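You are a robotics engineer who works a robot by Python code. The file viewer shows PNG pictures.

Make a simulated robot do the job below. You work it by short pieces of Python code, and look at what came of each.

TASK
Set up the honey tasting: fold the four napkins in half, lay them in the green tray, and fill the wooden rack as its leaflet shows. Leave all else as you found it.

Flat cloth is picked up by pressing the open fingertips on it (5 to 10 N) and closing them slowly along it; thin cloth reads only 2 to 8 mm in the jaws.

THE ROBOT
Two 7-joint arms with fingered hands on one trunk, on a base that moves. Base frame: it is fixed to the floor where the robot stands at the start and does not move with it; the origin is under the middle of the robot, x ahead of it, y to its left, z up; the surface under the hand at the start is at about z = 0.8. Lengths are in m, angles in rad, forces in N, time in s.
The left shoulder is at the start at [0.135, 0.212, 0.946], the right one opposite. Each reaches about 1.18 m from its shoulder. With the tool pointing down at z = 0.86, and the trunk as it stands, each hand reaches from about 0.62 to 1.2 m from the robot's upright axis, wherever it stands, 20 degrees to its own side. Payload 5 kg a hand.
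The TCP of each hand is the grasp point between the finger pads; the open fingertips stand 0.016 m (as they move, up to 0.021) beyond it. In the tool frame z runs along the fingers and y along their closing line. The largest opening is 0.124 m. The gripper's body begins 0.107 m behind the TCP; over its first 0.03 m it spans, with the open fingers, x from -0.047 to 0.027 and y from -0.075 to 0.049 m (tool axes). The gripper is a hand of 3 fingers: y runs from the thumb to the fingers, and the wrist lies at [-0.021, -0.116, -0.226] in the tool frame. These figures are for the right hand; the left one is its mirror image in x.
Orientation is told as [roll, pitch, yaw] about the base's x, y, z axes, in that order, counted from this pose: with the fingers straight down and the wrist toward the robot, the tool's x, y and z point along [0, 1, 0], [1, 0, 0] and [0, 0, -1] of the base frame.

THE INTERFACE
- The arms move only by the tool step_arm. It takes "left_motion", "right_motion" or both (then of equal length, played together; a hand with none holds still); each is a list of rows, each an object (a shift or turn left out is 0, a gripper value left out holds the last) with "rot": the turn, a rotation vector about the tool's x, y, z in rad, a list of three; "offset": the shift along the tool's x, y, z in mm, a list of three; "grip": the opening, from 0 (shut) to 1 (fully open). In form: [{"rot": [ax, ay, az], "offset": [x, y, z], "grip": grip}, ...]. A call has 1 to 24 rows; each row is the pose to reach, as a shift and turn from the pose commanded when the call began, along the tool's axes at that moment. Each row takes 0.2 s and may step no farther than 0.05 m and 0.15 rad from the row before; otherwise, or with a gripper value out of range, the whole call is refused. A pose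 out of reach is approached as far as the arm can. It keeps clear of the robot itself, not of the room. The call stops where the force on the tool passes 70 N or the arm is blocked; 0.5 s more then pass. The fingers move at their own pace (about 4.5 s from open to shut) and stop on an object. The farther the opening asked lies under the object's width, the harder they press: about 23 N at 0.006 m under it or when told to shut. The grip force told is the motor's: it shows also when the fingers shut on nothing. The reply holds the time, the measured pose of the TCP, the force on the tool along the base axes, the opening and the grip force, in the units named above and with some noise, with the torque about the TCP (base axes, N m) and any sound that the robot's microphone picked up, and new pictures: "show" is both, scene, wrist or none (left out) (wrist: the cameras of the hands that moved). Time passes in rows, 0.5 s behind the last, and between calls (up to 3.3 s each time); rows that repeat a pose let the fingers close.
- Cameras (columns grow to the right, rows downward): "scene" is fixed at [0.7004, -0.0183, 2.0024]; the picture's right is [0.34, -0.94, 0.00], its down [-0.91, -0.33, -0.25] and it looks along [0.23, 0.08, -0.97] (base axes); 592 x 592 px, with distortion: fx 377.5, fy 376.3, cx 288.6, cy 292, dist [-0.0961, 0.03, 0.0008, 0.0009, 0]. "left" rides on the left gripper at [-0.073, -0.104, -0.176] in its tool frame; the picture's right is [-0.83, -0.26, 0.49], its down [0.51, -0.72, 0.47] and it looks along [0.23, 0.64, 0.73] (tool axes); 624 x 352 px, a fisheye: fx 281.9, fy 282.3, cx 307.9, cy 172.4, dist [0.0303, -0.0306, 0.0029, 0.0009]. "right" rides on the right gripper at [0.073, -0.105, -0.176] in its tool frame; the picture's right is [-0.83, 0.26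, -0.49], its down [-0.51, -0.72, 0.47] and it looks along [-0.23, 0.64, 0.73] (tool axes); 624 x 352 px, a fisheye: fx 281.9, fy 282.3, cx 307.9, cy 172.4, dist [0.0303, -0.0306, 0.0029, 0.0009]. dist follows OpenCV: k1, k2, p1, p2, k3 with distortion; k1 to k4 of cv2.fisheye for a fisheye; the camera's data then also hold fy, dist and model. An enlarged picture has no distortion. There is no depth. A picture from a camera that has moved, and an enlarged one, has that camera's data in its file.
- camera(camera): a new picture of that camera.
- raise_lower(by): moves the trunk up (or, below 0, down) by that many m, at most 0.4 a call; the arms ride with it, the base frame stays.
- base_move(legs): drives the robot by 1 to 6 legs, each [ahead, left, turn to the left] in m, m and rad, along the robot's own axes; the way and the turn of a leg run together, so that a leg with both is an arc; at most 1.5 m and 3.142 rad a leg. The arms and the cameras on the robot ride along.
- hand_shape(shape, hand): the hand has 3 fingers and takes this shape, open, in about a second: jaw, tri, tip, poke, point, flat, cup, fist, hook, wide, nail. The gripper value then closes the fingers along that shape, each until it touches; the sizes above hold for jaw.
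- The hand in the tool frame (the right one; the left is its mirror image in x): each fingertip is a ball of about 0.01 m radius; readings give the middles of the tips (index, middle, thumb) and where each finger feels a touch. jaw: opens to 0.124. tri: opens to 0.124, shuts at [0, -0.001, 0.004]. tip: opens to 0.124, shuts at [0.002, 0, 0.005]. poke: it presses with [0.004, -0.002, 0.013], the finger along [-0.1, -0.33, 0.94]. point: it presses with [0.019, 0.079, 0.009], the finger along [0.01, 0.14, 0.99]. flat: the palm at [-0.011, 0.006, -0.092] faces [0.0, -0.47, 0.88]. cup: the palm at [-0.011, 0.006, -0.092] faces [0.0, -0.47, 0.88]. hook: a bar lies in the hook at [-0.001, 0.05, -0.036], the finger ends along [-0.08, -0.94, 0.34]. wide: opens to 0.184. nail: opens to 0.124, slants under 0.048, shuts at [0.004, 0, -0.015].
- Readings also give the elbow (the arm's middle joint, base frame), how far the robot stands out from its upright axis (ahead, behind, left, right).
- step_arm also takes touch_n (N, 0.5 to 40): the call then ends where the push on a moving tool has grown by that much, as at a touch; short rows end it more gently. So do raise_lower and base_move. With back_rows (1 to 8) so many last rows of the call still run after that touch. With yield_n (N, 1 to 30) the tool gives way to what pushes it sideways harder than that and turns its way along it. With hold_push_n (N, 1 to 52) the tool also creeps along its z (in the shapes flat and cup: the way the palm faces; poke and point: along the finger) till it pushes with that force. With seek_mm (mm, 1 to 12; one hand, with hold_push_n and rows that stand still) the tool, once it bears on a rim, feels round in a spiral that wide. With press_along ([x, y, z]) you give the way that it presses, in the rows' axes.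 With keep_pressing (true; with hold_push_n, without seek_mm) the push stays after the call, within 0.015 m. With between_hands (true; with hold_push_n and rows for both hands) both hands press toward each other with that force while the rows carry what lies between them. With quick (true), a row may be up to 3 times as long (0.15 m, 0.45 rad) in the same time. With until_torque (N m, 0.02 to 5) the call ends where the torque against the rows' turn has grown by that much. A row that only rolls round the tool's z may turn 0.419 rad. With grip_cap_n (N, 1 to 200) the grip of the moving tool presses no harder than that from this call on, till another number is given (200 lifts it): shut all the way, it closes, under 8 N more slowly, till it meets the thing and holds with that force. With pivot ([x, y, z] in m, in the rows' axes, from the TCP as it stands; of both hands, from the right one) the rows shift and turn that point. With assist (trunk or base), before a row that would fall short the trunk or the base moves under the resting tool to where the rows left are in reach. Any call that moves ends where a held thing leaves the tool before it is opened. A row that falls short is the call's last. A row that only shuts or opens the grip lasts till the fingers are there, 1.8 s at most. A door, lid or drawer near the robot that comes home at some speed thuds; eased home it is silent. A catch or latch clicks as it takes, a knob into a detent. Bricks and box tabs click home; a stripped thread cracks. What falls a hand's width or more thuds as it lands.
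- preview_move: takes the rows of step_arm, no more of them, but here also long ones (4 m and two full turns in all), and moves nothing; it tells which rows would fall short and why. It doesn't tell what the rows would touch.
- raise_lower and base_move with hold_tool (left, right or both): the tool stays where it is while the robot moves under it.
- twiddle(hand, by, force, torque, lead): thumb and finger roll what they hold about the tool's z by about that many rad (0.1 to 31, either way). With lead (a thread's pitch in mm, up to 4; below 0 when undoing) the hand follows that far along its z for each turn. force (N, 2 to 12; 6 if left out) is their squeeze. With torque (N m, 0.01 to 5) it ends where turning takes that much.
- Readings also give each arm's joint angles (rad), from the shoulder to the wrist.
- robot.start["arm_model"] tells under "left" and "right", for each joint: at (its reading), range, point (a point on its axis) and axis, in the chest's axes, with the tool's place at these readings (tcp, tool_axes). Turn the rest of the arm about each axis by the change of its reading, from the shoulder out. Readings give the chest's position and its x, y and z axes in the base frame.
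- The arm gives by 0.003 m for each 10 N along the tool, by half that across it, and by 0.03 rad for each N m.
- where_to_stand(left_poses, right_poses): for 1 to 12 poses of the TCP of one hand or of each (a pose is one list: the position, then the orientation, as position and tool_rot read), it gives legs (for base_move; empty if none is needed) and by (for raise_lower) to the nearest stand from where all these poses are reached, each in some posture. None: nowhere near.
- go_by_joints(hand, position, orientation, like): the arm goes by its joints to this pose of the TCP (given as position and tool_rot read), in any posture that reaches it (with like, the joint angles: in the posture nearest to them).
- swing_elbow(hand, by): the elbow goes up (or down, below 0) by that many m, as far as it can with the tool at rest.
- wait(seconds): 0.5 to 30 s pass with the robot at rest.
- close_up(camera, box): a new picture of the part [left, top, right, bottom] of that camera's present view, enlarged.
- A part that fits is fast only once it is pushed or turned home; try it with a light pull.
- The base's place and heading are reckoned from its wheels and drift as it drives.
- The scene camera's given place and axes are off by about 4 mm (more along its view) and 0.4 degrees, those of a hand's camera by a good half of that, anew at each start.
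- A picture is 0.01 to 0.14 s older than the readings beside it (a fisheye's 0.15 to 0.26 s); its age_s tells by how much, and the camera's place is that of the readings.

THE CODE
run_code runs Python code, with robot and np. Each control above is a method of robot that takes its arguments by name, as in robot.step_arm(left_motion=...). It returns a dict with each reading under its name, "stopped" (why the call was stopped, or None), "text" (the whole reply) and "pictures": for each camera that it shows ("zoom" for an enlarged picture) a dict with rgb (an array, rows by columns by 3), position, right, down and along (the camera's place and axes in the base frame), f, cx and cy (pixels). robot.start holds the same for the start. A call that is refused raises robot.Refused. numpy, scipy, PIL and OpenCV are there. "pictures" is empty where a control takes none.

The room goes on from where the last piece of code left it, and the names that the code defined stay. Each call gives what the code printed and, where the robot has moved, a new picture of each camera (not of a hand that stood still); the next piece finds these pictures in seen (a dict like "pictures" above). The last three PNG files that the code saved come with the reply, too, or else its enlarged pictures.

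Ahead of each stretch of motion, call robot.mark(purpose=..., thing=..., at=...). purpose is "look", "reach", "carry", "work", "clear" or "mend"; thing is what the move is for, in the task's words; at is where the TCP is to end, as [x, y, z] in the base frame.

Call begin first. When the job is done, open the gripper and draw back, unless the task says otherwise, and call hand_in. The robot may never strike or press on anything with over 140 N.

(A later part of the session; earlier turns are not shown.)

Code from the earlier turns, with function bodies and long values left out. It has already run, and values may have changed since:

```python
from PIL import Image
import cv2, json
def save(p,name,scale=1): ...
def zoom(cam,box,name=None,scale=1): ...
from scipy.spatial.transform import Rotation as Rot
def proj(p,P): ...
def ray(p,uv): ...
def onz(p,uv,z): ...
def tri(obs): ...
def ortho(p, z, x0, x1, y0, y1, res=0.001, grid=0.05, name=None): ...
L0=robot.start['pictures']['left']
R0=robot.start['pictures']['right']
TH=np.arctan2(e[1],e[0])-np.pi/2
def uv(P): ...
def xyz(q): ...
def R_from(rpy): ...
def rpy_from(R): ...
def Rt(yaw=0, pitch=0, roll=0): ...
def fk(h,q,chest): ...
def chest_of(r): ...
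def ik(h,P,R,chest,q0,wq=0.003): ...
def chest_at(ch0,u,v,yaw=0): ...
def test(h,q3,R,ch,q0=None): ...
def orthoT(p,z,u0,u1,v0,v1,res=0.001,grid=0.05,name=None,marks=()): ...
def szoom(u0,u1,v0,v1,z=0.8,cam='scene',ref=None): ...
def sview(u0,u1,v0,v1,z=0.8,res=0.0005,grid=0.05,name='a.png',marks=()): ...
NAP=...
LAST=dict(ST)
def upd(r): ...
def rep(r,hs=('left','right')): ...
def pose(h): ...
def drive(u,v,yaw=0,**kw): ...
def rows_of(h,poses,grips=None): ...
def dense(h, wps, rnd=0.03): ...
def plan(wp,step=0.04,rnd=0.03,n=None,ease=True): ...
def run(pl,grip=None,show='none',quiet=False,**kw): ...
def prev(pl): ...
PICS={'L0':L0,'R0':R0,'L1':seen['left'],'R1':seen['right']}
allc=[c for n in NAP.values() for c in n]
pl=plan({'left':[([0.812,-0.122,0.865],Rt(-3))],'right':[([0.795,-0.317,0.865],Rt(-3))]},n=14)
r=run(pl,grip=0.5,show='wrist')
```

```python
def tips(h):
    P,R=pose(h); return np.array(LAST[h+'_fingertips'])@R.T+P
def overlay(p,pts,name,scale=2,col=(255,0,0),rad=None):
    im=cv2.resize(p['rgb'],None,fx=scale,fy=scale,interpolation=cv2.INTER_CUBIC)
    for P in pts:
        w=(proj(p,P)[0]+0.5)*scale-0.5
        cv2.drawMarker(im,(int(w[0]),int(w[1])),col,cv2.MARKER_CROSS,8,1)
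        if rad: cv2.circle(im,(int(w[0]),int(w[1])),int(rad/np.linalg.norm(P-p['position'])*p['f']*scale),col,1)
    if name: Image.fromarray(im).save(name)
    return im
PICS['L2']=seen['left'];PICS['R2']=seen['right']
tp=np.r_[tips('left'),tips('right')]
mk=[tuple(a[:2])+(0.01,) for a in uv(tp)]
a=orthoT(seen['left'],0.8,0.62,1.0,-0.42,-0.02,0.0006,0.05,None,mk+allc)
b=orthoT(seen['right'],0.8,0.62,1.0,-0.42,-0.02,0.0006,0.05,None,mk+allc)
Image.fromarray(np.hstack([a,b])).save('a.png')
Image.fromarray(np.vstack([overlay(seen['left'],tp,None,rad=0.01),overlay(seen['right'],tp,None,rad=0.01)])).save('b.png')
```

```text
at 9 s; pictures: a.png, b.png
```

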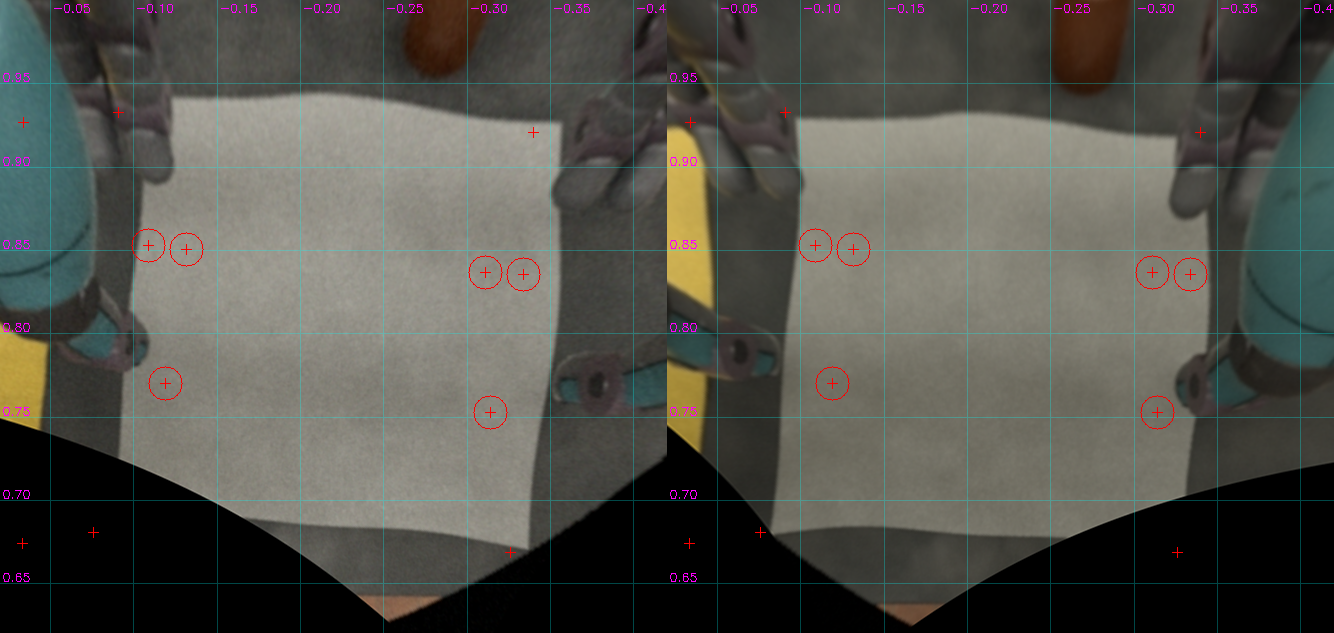

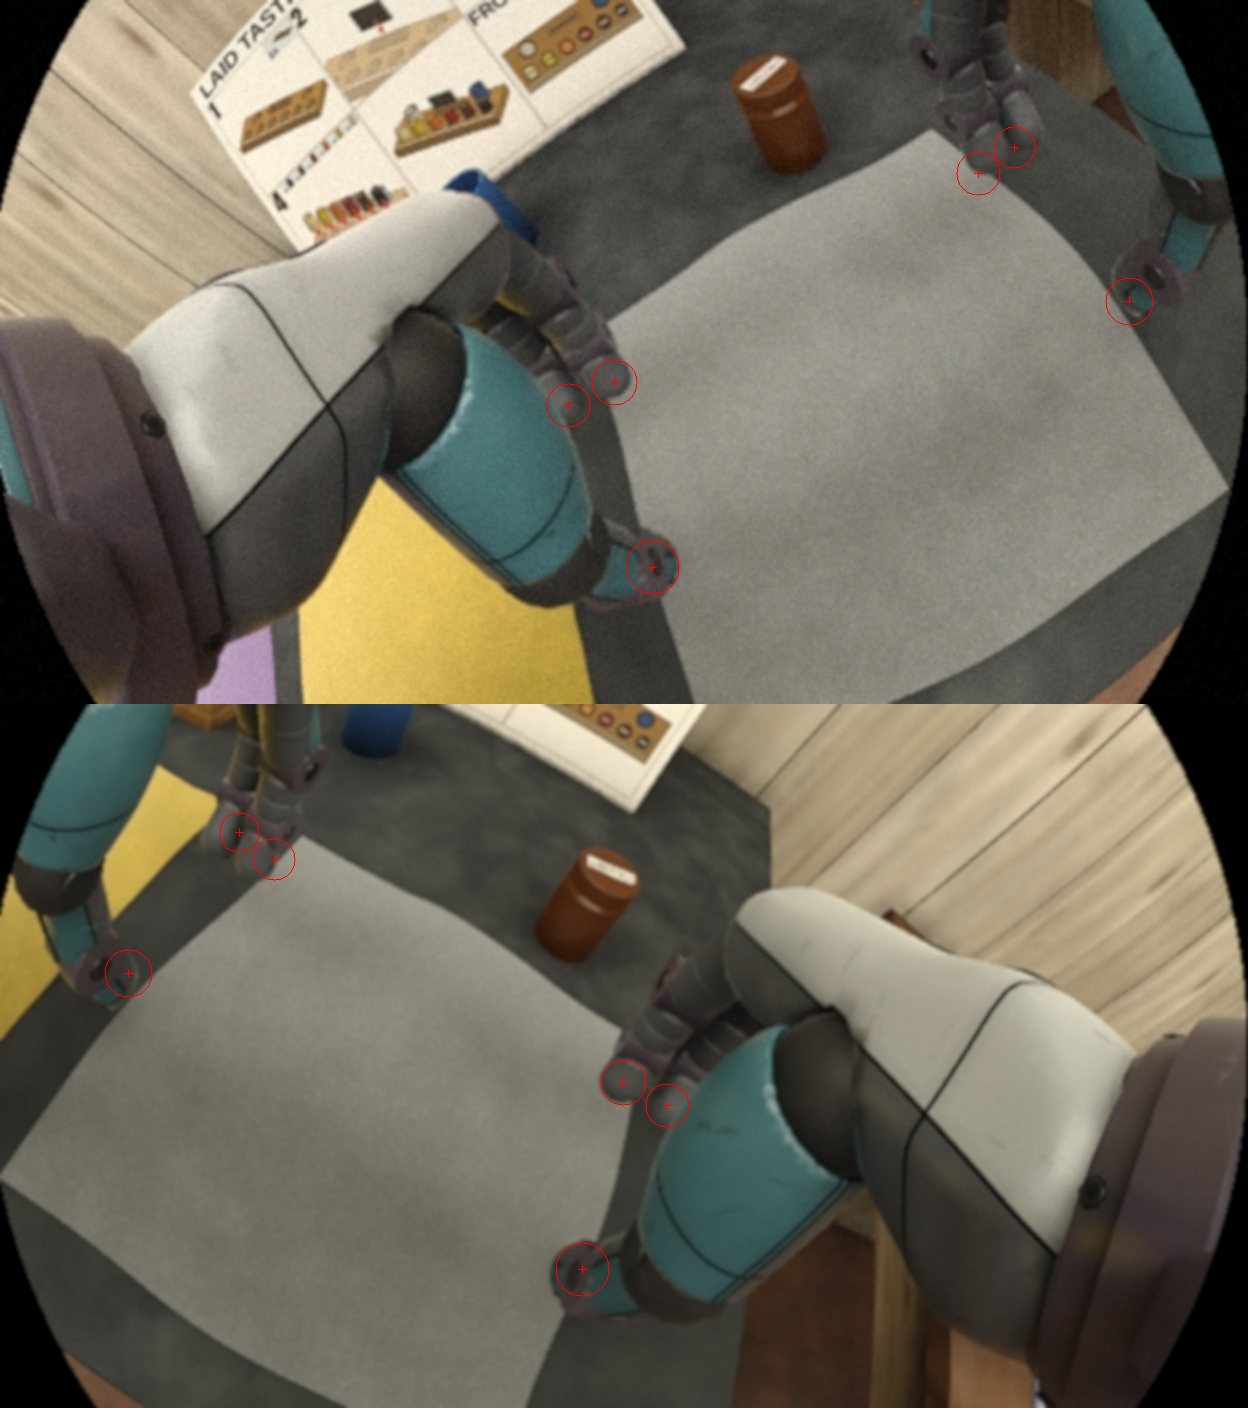

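```python
pl=plan({'left':[([0.815,-0.129,0.826],Rt(-3))],'right':[([0.795,-0.312,0.826],Rt(-3))]},n=4)
r=prev(pl)
if 'every row is in reach' in r['text']:
    r=run(pl)
    still=[{} for _ in range(7)]
    r=upd(robot.step_arm(left_motion=[{'offset':[0,0,0]}]*7,right_motion=[{'offset':[0,0,0]}]*7,hold_push_n=7,show='wrist')); print(r['text']); rep(r)
```

```text
every row is in reach
left fingertips at the last pose, as now bent (base frame): [[0.788, -0.359, 0.821], [0.796, -0.337, 0.821], [0.713, -0.325, 0.822]]
right fingertips at the last pose, as now bent (base frame): [[0.726, -0.515, 0.821], [0.719, -0.537, 0.821], [0.645, -0.497, 0.822]]
t 9.7 stopped None
left uvz [ 0.8158 -0.1289  0.8251] rpy [ 0.   0.1 -3.3] F [0.2, -0.2, 0.1] open 0.0621 gf 0.1 elbow [0.56 0.3  0.93] q [ 1.61  0.45 -1.15  1.92  0.55 -1.63  1.14]
right uvz [ 0.7947 -0.3115  0.8256] rpy [-0.1 -0.1 -3. ] F [-0.2, 0.0, -0.1] open 0.0635 gf 0.1 elbow [ 0.43 -0.69  1.11] q [ 2.    1.03 -1.62  2.1  -2.34  1.21 -1.88]
{"left joints allow a turn about the tool's z of": [4.014, -1.745], "right joints allow a turn about the tool's z of": [0.873, -0.698]}
time: 11.5
left_position: [0.7527, -0.3389, 0.8185]
left_tool_rot: [-0.002, -0.005, -0.324]
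left_wrist_force: [1.1, -0.8, 7.1]
left_mean force: [0.62, -0.35, 4.11]
left_wrist_torque: [0.08, -0.08, 0.02]
left_opening: 0.0626
left_gripper_force: 0.1
left_shape: jaw
left_fingertips: [[-0.0087, 0.0409, 0.0048], [0.015, 0.0407, 0.0041], [0.0005, -0.0417, 0.0042]]
left_touch: [[-0.0129, 0.0425, 0.0161], -, [-0.0043, -0.048, 0.0161]]
left_joint angles: [1.597, 0.452, -1.152, 1.918, 0.532, -1.618, 1.141]
left_elbow: [0.6179, 0.146, 0.9292]
right_position: [0.685, -0.5093, 0.8128]
right_tool_rot: [-0.002, 0.002, -0.318]
right_wrist_force: [-1.6, 0.6, 6.1]
right_mean force: [-0.41, 0.15, 2.31]
right_wrist_torque: [0.06, 0.08, 0.01]
right_opening: 0.0632
right_gripper_force: 0.1
right_shape: jaw
right_fingertips: [[0.0077, 0.0413, 0.0054], [-0.0151, 0.0417, 0.0046], [0.0006, -0.0429, 0.0042]]
right_touch: [-, -, [0.0047, -0.0486, 0.0161]]
right_joint angles: [1.977, 1.03, -1.623, 2.084, -2.36, 1.196, -1.873]
right_elbow: [0.237, -0.78, 1.101]
left joints allow a turn about the tool's z of: [4.014, -1.745]
right joints allow a turn about the tool's z of: [0.698, -0.698]
trunk travel left (down, up): [-0.342, 0.221]
robot x, y, heading: [0.0581, -0.1024, -0.276]
stands out: [0.82, 0.29, 0.48, 0.68]
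chest position: [0.1226, -0.1197, 1.1602]
chest axes: [[0.8074, -0.2295, -0.5435], [0.2733, 0.9619, -0.0002], [0.5228, -0.1484, 0.8394]]
t 11.5 stopped None
left uvz [ 0.8153 -0.129   0.8185] rpy [-0.1 -0.3 -3.3] F [1.1, -0.8, 7.1] open 0.0626 gf 0.1 elbow [0.56 0.3  0.93] q [ 1.6   0.45 -1.15  1.92  0.53 -1.62  1.14]
right uvz [ 0.7948 -0.3112  0.8128] rpy [-0.1  0.1 -3. ] F [-1.6, 0.6, 6.1] open 0.0632 gf 0.1 elbow [ 0.43 -0.69  1.1 ] q [ 1.98  1.03 -1.62  2.08 -2.36  1.2  -1.87]
{'left_mean force': [0.62, -0.35, 4.11], 'left_touch': [[-0.0129, 0.0425, 0.0161], None, [-0.0043, -0.048, 0.0161]], 'right_mean force': [-0.41, 0.15, 2.31], 'right_touch': [None, None, [0.0047, -0.0486, 0.0161]], "left joints allow a turn about the tool's z of": [4.014, -1.745], "right joints allow a turn about the tool's z of": [0.698, -0.698]}
at 12 s; pictures: scene, right, left
```

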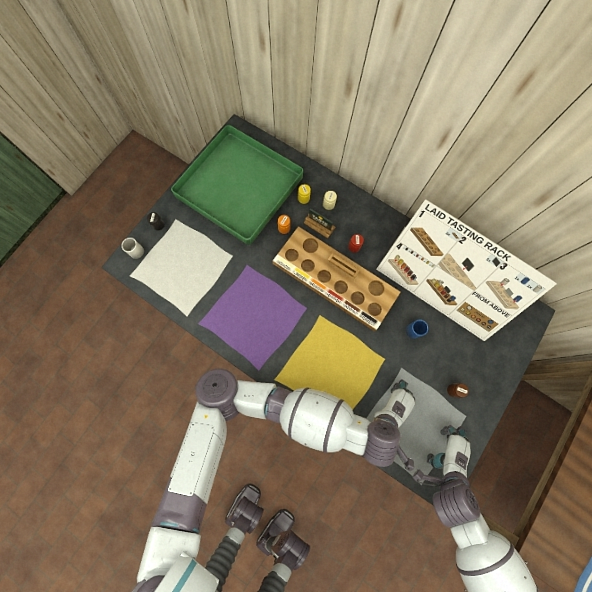

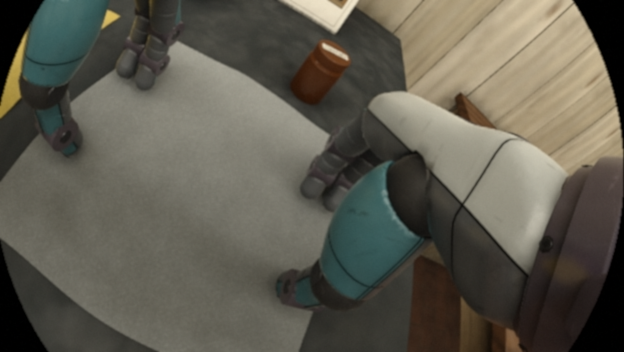

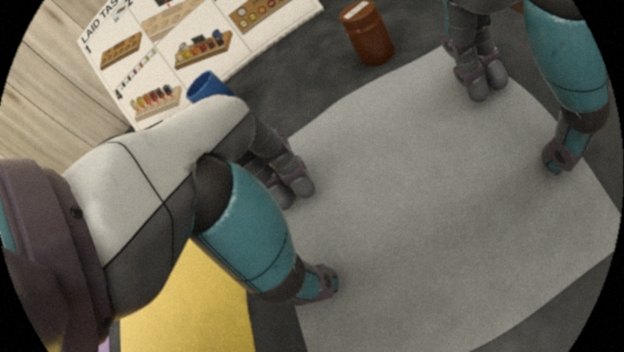

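```python
robot.mark(purpose='work',thing='grey napkin',at=list(xyz([0.805,-0.22,0.815])))
gs=list(np.linspace(0.5,0,13)[1:])+[0,0]
rows=[{'offset':[0,0,0],'grip':float(g)} for g in gs]
r=upd(robot.step_arm(left_motion=rows,right_motion=rows,hold_push_n=7,show='wrist')); rep(r); print(r['left_fingertips'],r['right_fingertips'])
save(zoom('left',[200,60,624,352]),'a.png',1.4); save(zoom('right',[0,60,424,352]),'b.png',1.4)
```

```text
t 12.7 stopped stopped in row 2 (left hand): the held thing left the tool; the commanded pose is now the measured one
left uvz [ 0.8158 -0.1294  0.8185] rpy [-0.1 -0.5 -3.4] F [-0.3, 0.3, 3.5] open 0.0502 gf 0.1 elbow [0.56 0.3  0.93] q [ 1.6   0.45 -1.15  1.92  0.53 -1.62  1.14]
right uvz [ 0.7949 -0.3111  0.8119] rpy [-0.1  0.  -3. ] F [0.2, 0.1, 1.3] open 0.0307 gf 13.0 elbow [ 0.43 -0.69  1.1 ] q [ 1.98  1.03 -1.62  2.09 -2.36  1.19 -1.87]
{'left_mean force': [2.34, -0.85, 4.22], 'right_mean force': [-2.07, 0.66, 5.26], "left joints allow a turn about the tool's z of": [4.014, -1.745], "right joints allow a turn about the tool's z of": [0.698, -0.698], 'stopped in row 2 (left hand)': 'the held thing left the tool; the commanded pose is now the measured one'}
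[[-0.0085, 0.0361, 0.0046], [0.0146, 0.0351, 0.0046], [0.0001, -0.0358, 0.0032]] [[0.0081, 0.0182, 0.0031], [-0.0149, 0.0241, 0.0034], [0.0006, -0.0147, 0.0003]]
at 13 s; pictures: scene, right, left, a.png, b.png
```

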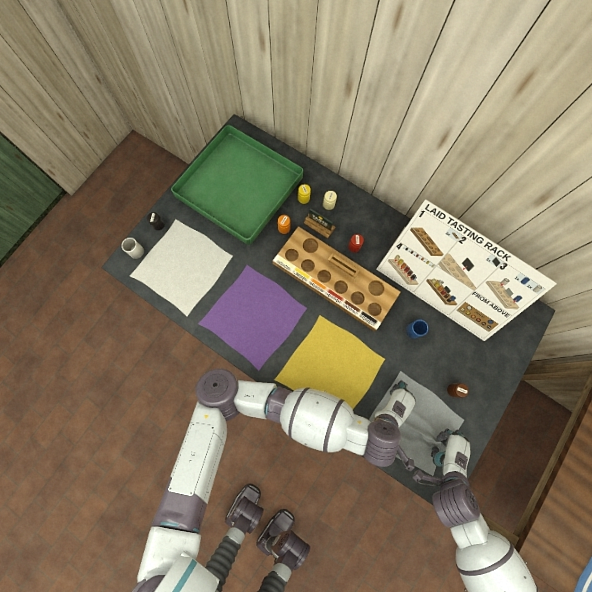

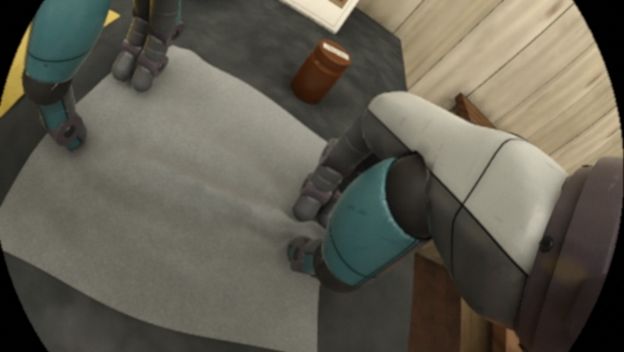

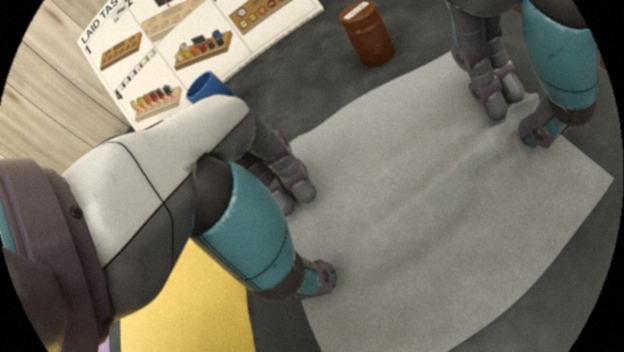

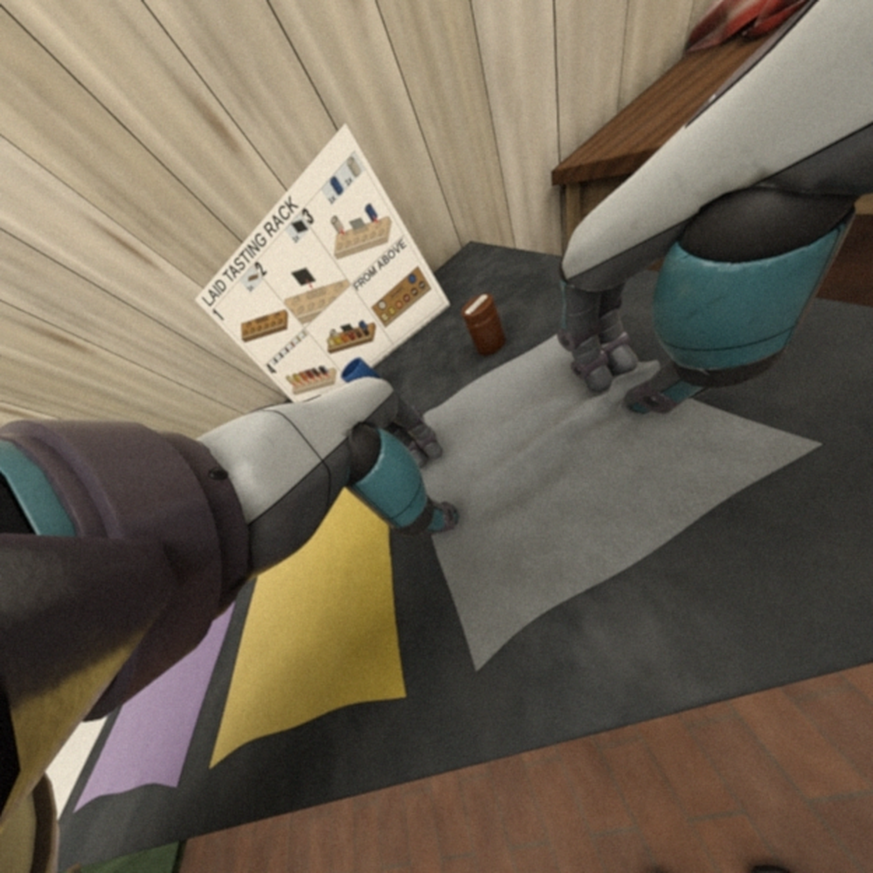

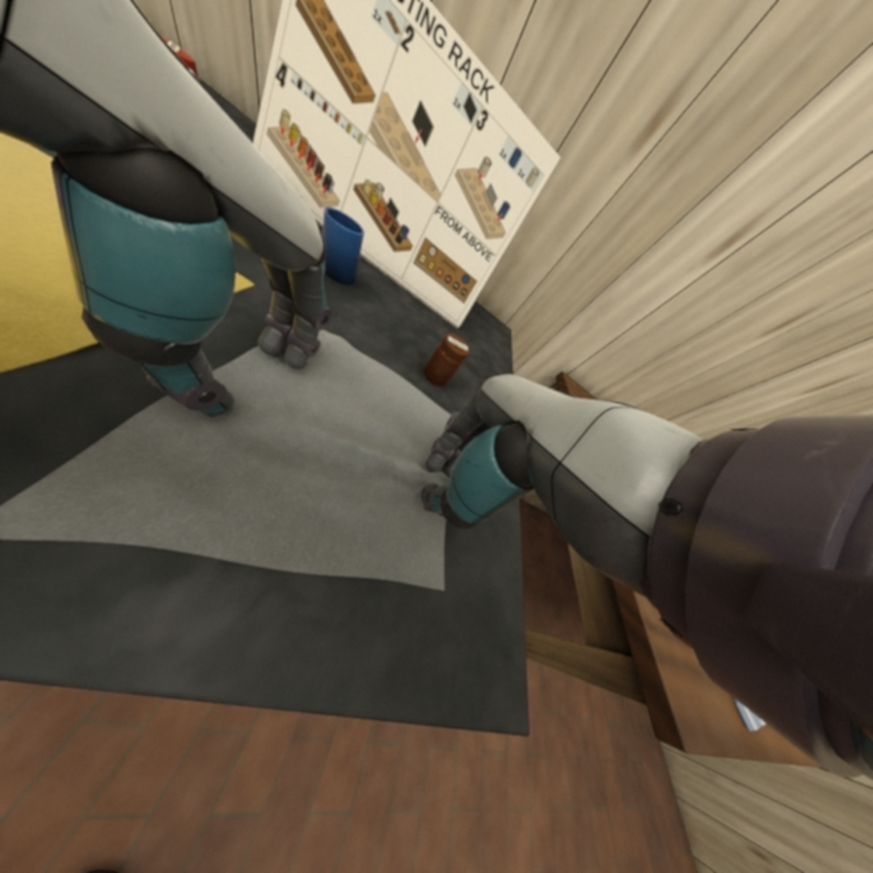

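```python
gl=list(np.linspace(0.4,0,8)[1:])+[0,0,0]
gr=list(np.linspace(0.24,0,8)[1:])+[0,0,0]
r=upd(robot.step_arm(left_motion=[{'grip':float(g)} for g in gl],right_motion=[{'grip':float(g)} for g in gr],hold_push_n=6,show='wrist')); rep(r); print(r['left_fingertips'],r['right_fingertips'])
save(zoom('left',[230,130,400,300]),'a.png',1.2); save(zoom('right',[220,130,390,300]),'b.png',1.2)
```

```text
t 15.1 stopped stopped in row 2 (left hand): the held thing left the tool; the commanded pose is now the measured one
left uvz [ 0.8173 -0.1287  0.8184] rpy [-0.1 -0.6 -3.4] F [2.0, -0.5, 7.1] open 0.0336 gf 0.1 elbow [0.56 0.3  0.93] q [ 1.6   0.45 -1.15  1.92  0.53 -1.62  1.14]
right uvz [ 0.7946 -0.3111  0.8122] rpy [-0.1  0.1 -3. ] F [-0.2, 0.4, 0.7] open 0.0177 gf 7.3 elbow [ 0.43 -0.69  1.1 ] q [ 1.98  1.03 -1.62  2.09 -2.36  1.2  -1.87]
{'left_mean force': [0.7, -0.18, 1.88], 'right_mean force': [-0.21, 0.24, 6.58], "left joints allow a turn about the tool's z of": [4.014, -1.745], "right joints allow a turn about the tool's z of": [0.698, -0.698], 'stopped in row 2 (left hand)': 'the held thing left the tool; the commanded pose is now the measured one'}
[[-0.0095, 0.0278, 0.0057], [0.0158, 0.0286, 0.0055], [0.0004, -0.0236, 0.0023]] [[0.0081, 0.0154, 0.0044], [-0.0151, 0.0171, 0.0039], [0.001, -0.0125, 0.0015]]
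at 16 s; pictures: scene, right, left, a.png, b.png
```

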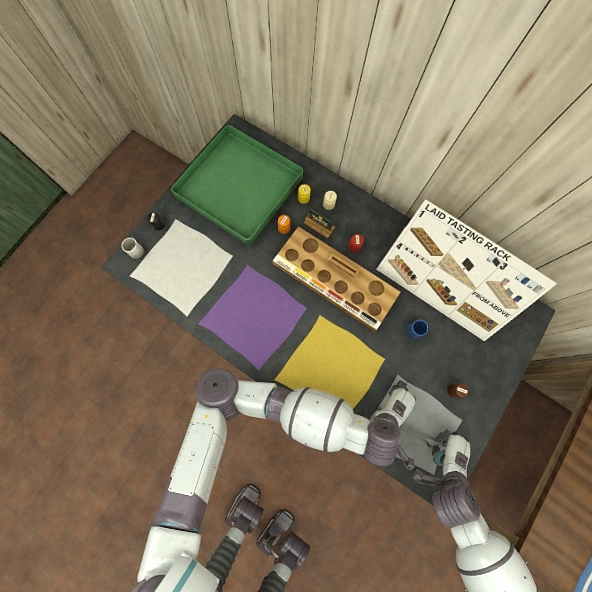

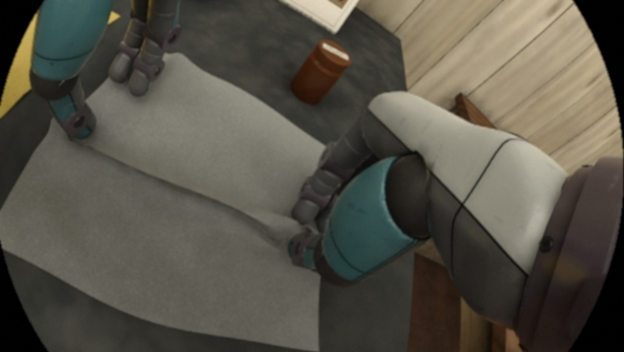

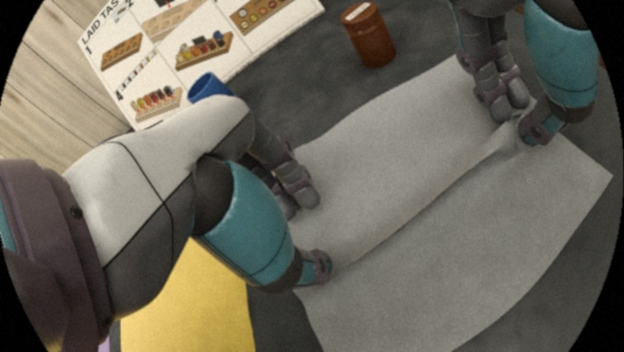

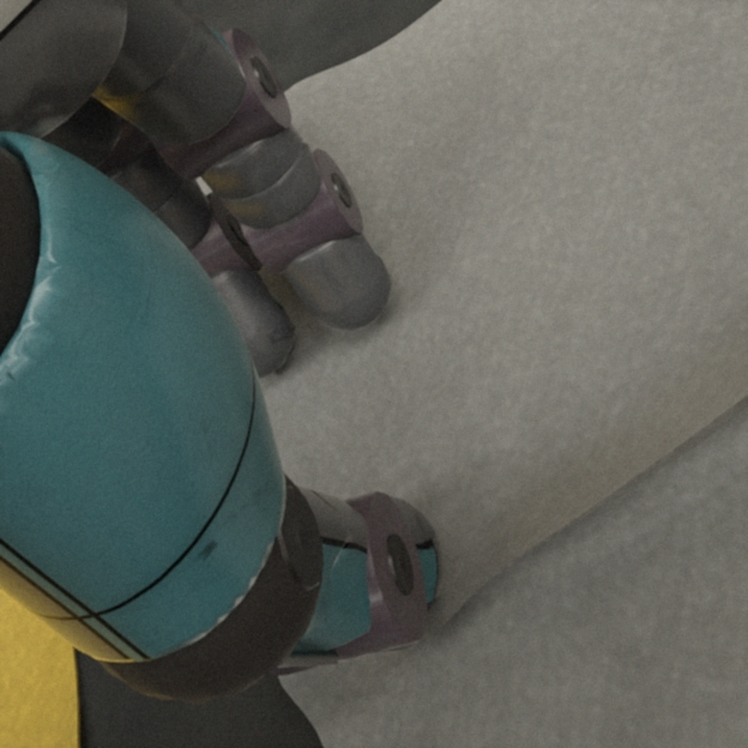

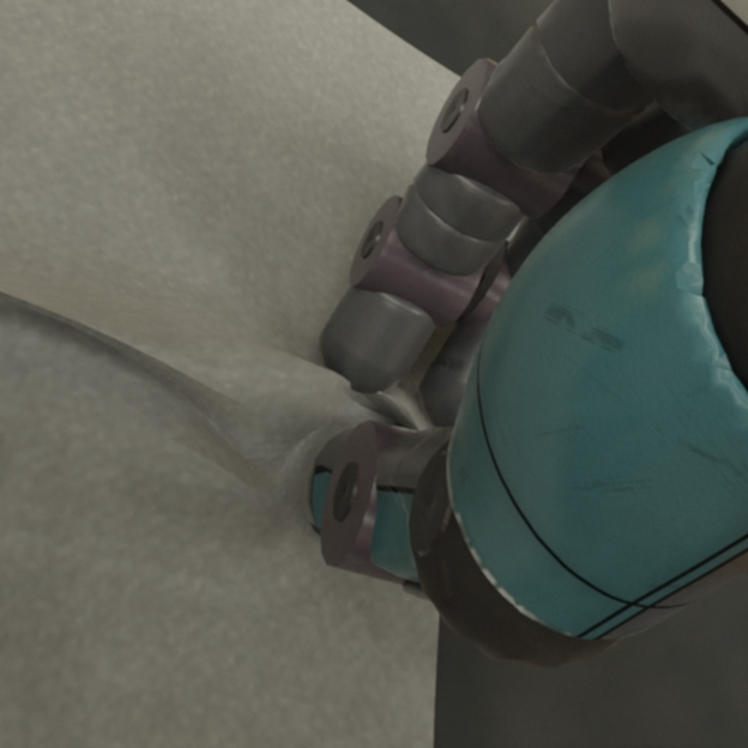

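```python
print({k:LAST[k] for k in LAST if 'torque' in k or 'touch' in k})
print(r['text'])
tp=np.r_[tips('left'),tips('right')]
mk=[tuple(a[:2])+(0.01,) for a in uv(tp)]
zl=zoom('left',[200,60,624,352]); zr=zoom('right',[0,60,424,352])
a=orthoT(zl,0.802,0.62,1.0,-0.42,-0.02,0.0006,0.05,None,mk+allc)
b=orthoT(zr,0.797,0.62,1.0,-0.42,-0.02,0.0006,0.05,None,mk+allc)
Image.fromarray(np.hstack([a,b])).save('a.png')
save(zoom('right',[30,70,150,190]),'b.png',1.2)
```

```text
{'left_wrist_torque': [0.02, 0.02, 0.02], 'right_wrist_torque': [-0.03, 0.0, -0.02], 'left_touch': [[-0.0129, 0.0425, 0.0161], None, [-0.0043, -0.048, 0.0161]], 'right_touch': [None, None, [0.0047, -0.0486, 0.0161]]}
time: 15.1
left_position: [0.7547, -0.3391, 0.8184]
left_tool_rot: [-0.002, -0.01, -0.325]
left_wrist_force: [2.0, -0.5, 7.1]
left_mean force: [0.7, -0.18, 1.88]
left_wrist_torque: [0.02, 0.02, 0.02]
left_opening: 0.0336
left_gripper_force: 0.1
left_shape: jaw
left_fingertips: [[-0.0095, 0.0278, 0.0057], [0.0158, 0.0286, 0.0055], [0.0004, -0.0236, 0.0023]]
left_joint angles: [1.595, 0.452, -1.15, 1.918, 0.527, -1.616, 1.141]
left_elbow: [0.6179, 0.146, 0.9292]
right_position: [0.6848, -0.5091, 0.8122]
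right_tool_rot: [-0.002, 0.002, -0.318]
right_wrist_force: [-0.2, 0.4, 0.7]
right_mean force: [-0.21, 0.24, 6.58]
right_wrist_torque: [-0.03, 0.0, -0.02]
right_opening: 0.0177
right_gripper_force: 7.3
right_shape: jaw
right_fingertips: [[0.0081, 0.0154, 0.0044], [-0.0151, 0.0171, 0.0039], [0.001, -0.0125, 0.0015]]
right_joint angles: [1.976, 1.03, -1.621, 2.086, -2.361, 1.197, -1.873]
right_elbow: [0.237, -0.7798, 1.0999]
left joints allow a turn about the tool's z of: [4.014, -1.745]
right joints allow a turn about the tool's z of: [0.698, -0.698]
trunk travel left (down, up): [-0.341, 0.222]
robot x, y, heading: [0.0581, -0.1024, -0.276]
stands out: [0.81, 0.29, 0.48, 0.68]
chest position: [0.1232, -0.1205, 1.1602]
chest axes: [[0.807, -0.2293, -0.5443], [0.2733, 0.9619, 0.0], [0.5236, -0.1487, 0.8389]]
stopped in row 2 (left hand): the held thing left the tool; the commanded pose is now the measured one
at 16 s; pictures: a.png, b.png
```

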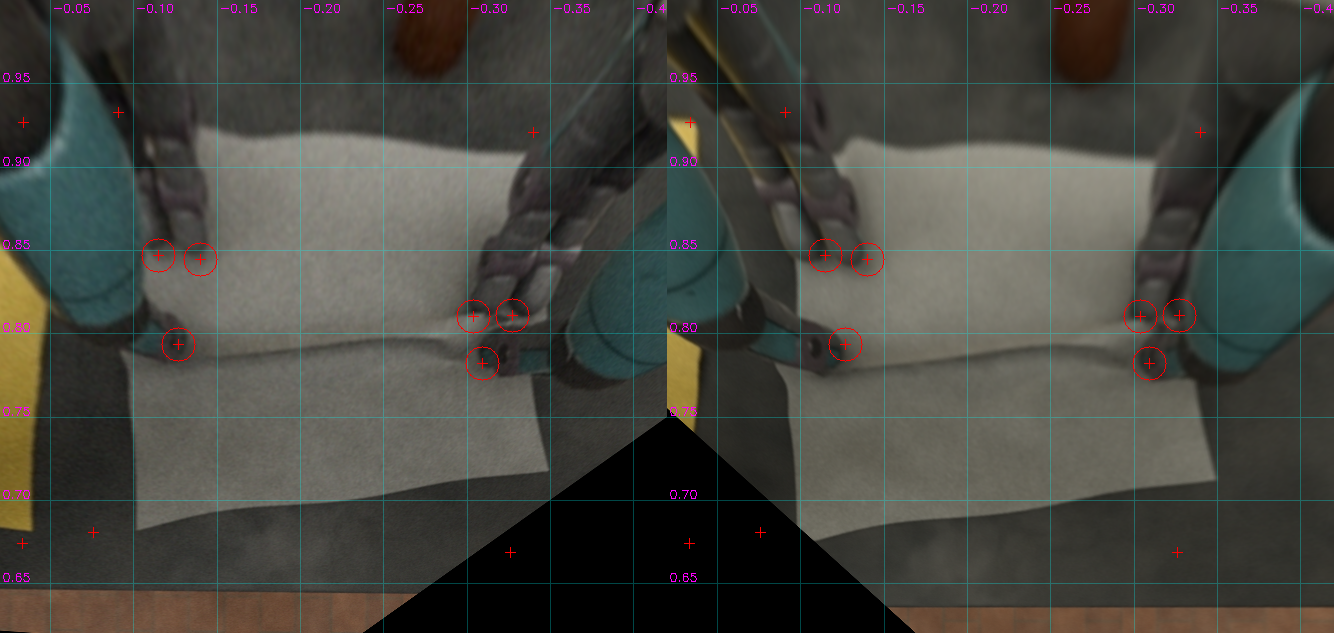

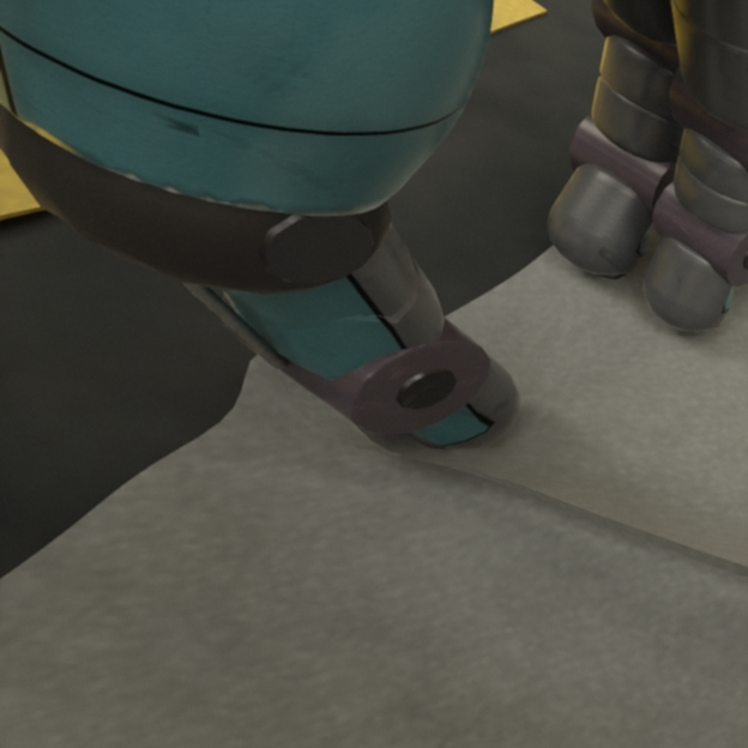

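```python
robot.mark(purpose='mend',thing='grey napkin',at=list(xyz([0.803,-0.129,0.818])))
Pl,Rl=pose('left'); Pr,Rr=pose('right')
Rn=Rt(-3,-1.5)
lp=[(xyz([0.816,-0.129,0.830]),Rl),(xyz([0.812,-0.129,0.836]),Rn),(xyz([0.808,-0.129,0.838]),Rn),(xyz([0.804,-0.129,0.838]),Rn),(xyz([0.803,-0.129,0.836]),Rn),(xyz([0.803,-0.129,0.832]),Rn),(xyz([0.803,-0.129,0.824]),Rn)]
r=upd(robot.step_arm(left_motion=rows_of('left',lp,[None]+[0.53]*6),right_motion=[{'grip':0.0}]*7)); rep(r)
r=upd(robot.step_arm(left_motion=[{'offset':[0,0,0]}]*6,hold_push_n=9,show='both')); rep(r); print(r['left_wrist_torque'],r['left_fingertips'],r['right_fingertips'])
save(zoom('right',[30,70,150,190]),'a.png',1.2);save(zoom('right',[220,130,390,300]),'b.png',1.2)
```

```text
t 17.7 stopped None
left uvz [ 0.8029 -0.1294  0.8209] rpy [ 0.2 -1.3 -3. ] F [0.0, -0.2, 0.0] open 0.0638 gf 0.0 elbow [0.55 0.3  0.92] q [ 1.58  0.45 -1.15  1.96  0.5  -1.65  1.16]
right uvz [ 0.7953 -0.3113  0.8134] rpy [-0.1  0.  -3. ] F [0.9, -0.2, 2.2] open 0.0026 gf 22.7 elbow [ 0.43 -0.69  1.1 ] q [ 1.98  1.03 -1.62  2.09 -2.36  1.2  -1.87]
{"left joints allow a turn about the tool's z of": [4.189, -0.698], "right joints allow a turn about the tool's z of": [5.236, -0.698]}
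t 19.1 stopped None
left uvz [ 0.8027 -0.1296  0.8185] rpy [ 0.1 -0.8 -3.1] F [0.6, -0.4, 10.2] open 0.0655 gf 0.1 elbow [0.55 0.3  0.92] q [ 1.58  0.45 -1.15  1.95  0.51 -1.65  1.16]
right uvz [ 0.7947 -0.311   0.8135] rpy [-0.1  0.1 -3. ] F [0.2, 0.1, 1.8] open 0.0026 gf 23.6 elbow [ 0.43 -0.69  1.1 ] q [ 1.98  1.03 -1.62  2.09 -2.36  1.2  -1.87]
{'left_mean force': [0.53, -0.29, 7.17], 'left_touch': [None, None, [-0.005, -0.0483, 0.016]], 'right_mean force': [0.69, 0.23, 1.99], "left joints allow a turn about the tool's z of": [4.189, -0.698]}
[0.16, 0.45, 0.04] [[-0.0092, 0.0411, 0.0045], [0.0152, 0.0429, 0.0049], [-0.0005, -0.0433, 0.0037]] [[0.007, 0.0098, 0.0041], [-0.0156, 0.0075, 0.0026], [0.0002, -0.0065, 0.0015]]
at 19 s; pictures: scene, right, left, a.png, b.png
```

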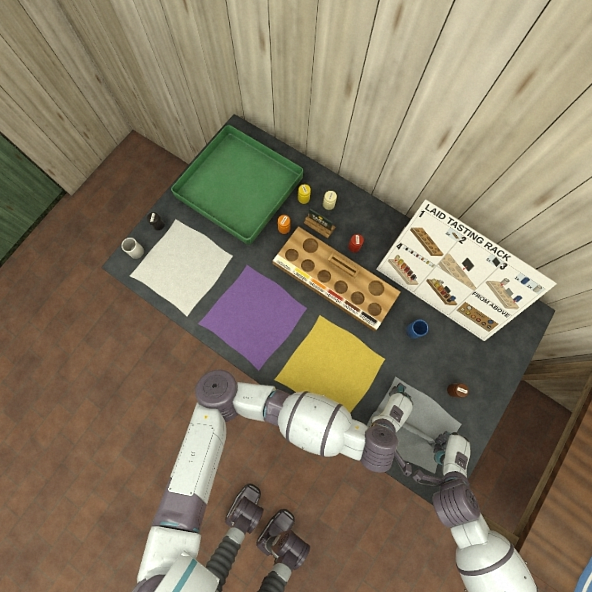

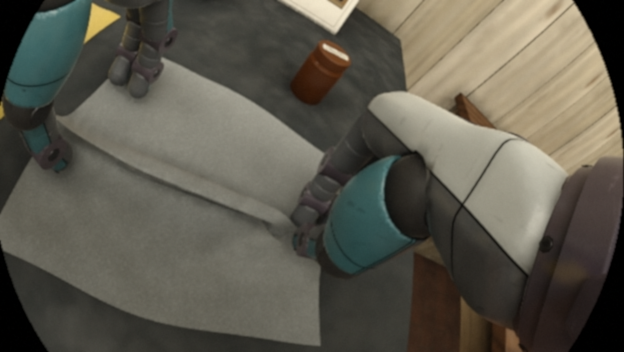

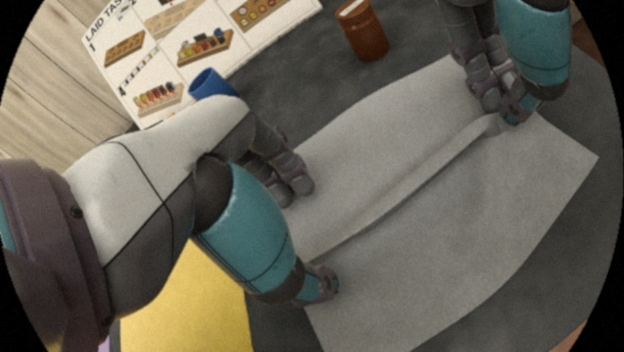

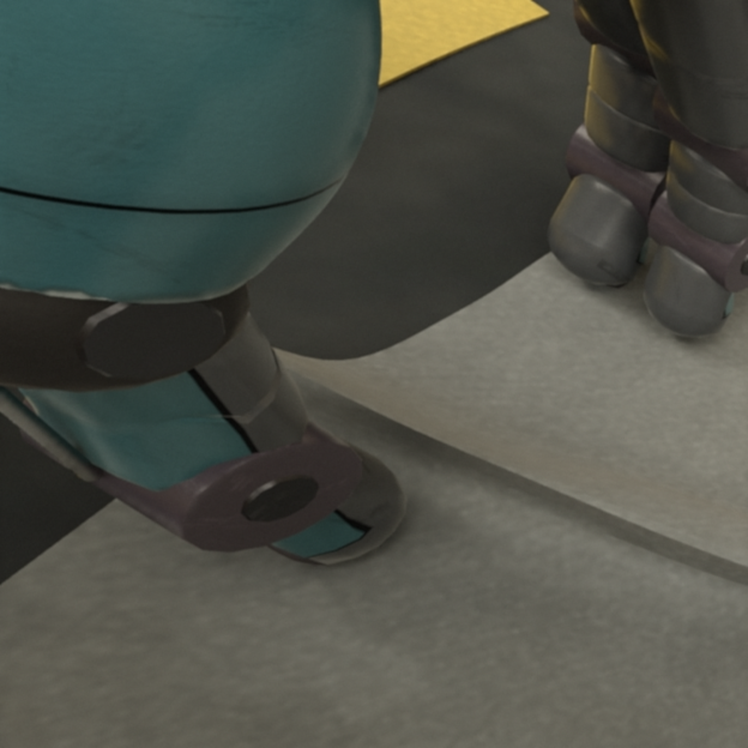

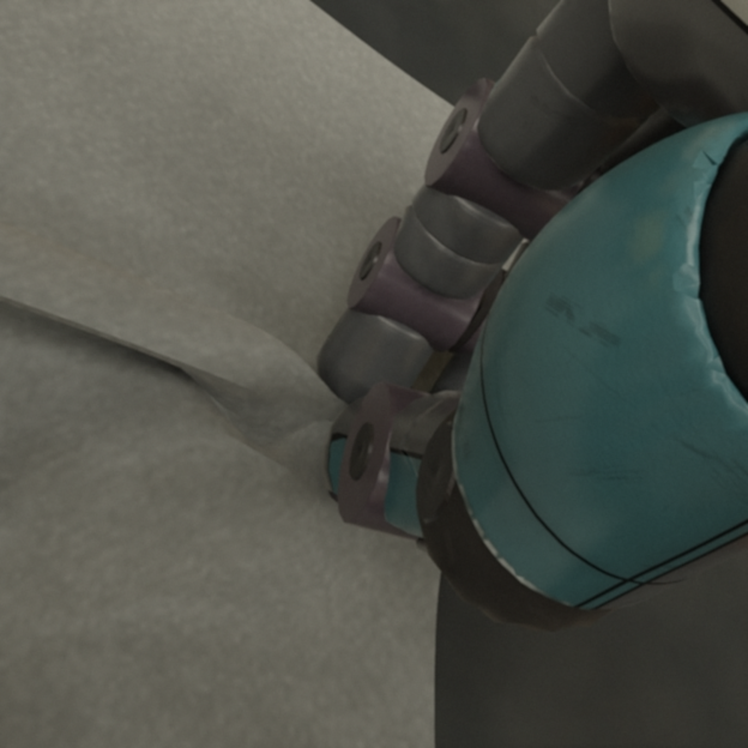

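```python
robot.mark(purpose='work',thing='grey napkin',at=list(xyz([0.803,-0.129,0.818])))
a=np.radians(1.1)
rows=[{'rot':[a,0,0]}]*3+[{'rot':[a,0,0],'grip':float(g)} for g in list(np.linspace(0.53,0,11)[1:])+[0,0]]
r=upd(robot.step_arm(left_motion=rows,hold_push_n=9,show='both')); rep(r); print(r['left_wrist_torque'],r['left_fingertips'],r['right_fingertips'])
save(zoom('right',[30,50,170,190]),'a.png',1.2);save(zoom('left',[230,130,400,300]),'b.png',1.2)
```

```text
t 24.8 stopped None
left uvz [ 0.8037 -0.1287  0.8172] rpy [ 0.1 -0.5 -3. ] F [2.8, 1.1, 10.2] open 0.009 gf 22.8 elbow [0.55 0.3  0.92] q [ 1.57  0.45 -1.14  1.95  0.51 -1.65  1.15]
right uvz [ 0.7947 -0.311   0.8135] rpy [-0.1  0.  -3. ] F [0.2, -0.2, 1.8] open 0.0026 gf 23.5 elbow [ 0.43 -0.69  1.1 ] q [ 1.98  1.03 -1.62  2.09 -2.36  1.2  -1.87]
{'left_mean force': [2.14, -0.63, 8.76], 'left_touch': [[-0.0139, 0.0117, 0.0135], None, None], 'right_mean force': [0.19, 0.3, 1.9], "left joints allow a turn about the tool's z of": [4.014, -0.698]}
[0.0, -0.09, 0.04] [[-0.0082, 0.0117, 0.0031], [0.0157, 0.0116, 0.0033], [-0.0024, -0.0042, -0.0004]] [[0.007, 0.0098, 0.0041], [-0.0156, 0.0075, 0.0026], [0.0002, -0.0065, 0.0015]]
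at 25 s; pictures: scene, left, a.png, b.png
```

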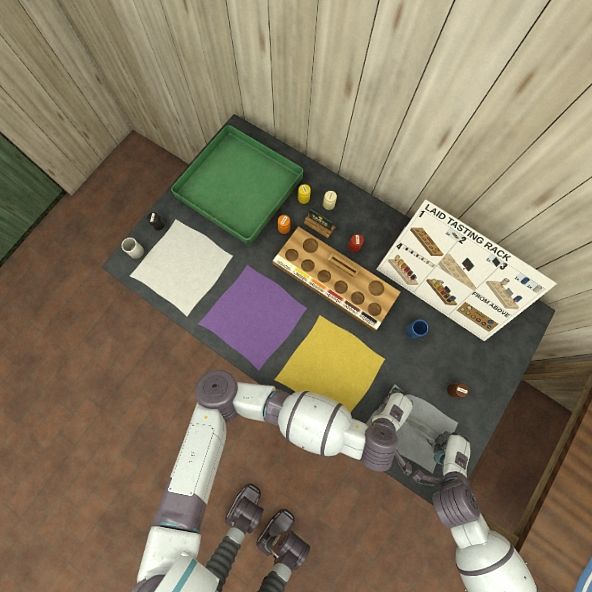

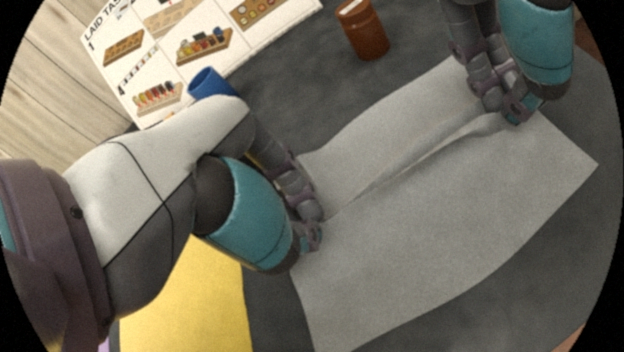

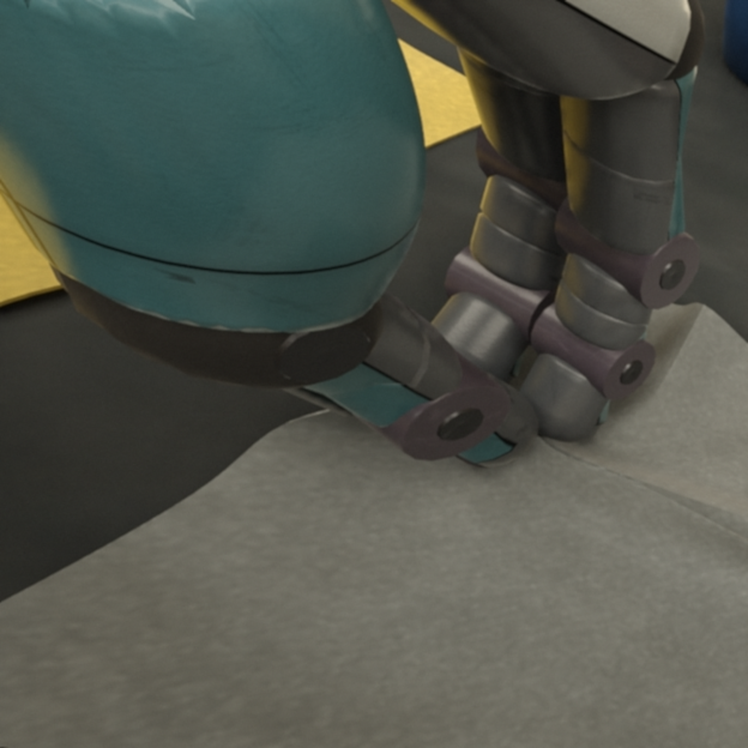

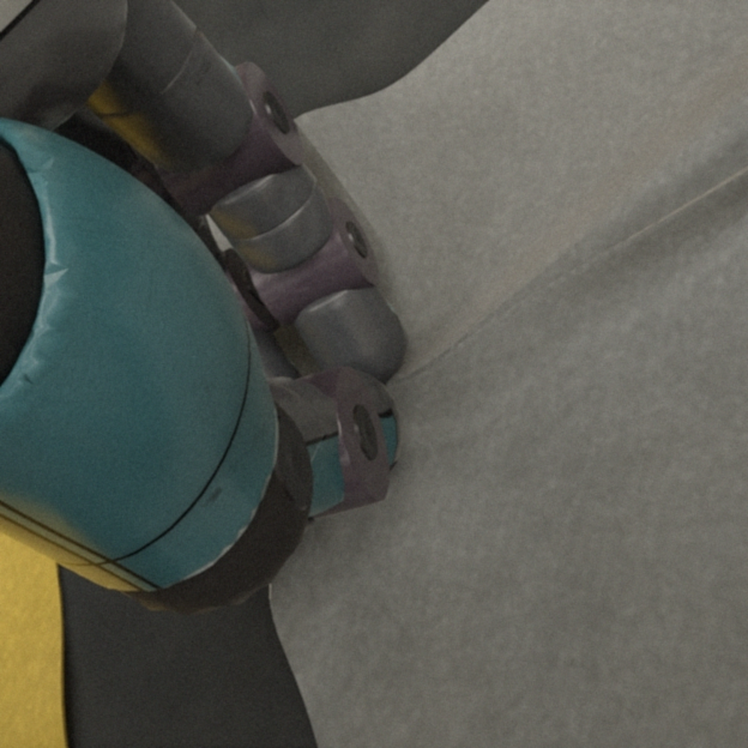

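```python
robot.mark(purpose='work',thing='grey napkin',at=list(xyz([0.80,-0.22,0.87])))
pl=plan({'left':[([0.803,-0.129,0.865],Rt(-3))],'right':[([0.795,-0.311,0.860],Rt(-3))]},n=6)
r=run(pl,show='both')
save(zoom('right',[30,50,330,350]),'a.png',1.2);save(zoom('left',[280,50,580,350]),'b.png',1.2)
```

```text
t 26.0 stopped stopped in row 5 (left hand): the held thing left the tool; the commanded pose is now the measured one
left uvz [ 0.8026 -0.1292  0.8475] rpy [ 0.2 -0.1 -3. ] F [0.1, 0.5, 0.1] open 0.0 gf 0.1 elbow [0.56 0.3  0.93] q [ 1.6   0.44 -1.11  1.96  0.55 -1.7   1.14]
right uvz [ 0.7953 -0.3111  0.8472] rpy [-0.1  0.1 -3. ] F [-0.3, 0.3, 0.0] open 0.0026 gf 23.2 elbow [ 0.43 -0.69  1.11] q [ 2.01  1.04 -1.59  2.1  -2.3   1.24 -1.9 ]
{"left joints allow a turn about the tool's z of": [4.014, -0.698], "right joints allow a turn about the tool's z of": [5.236, -0.698], 'stopped in row 5 (left hand)': 'the held thing left the tool; the commanded pose is now the measured one'}
at 26 s; pictures: scene, right, left, a.png, b.png
```

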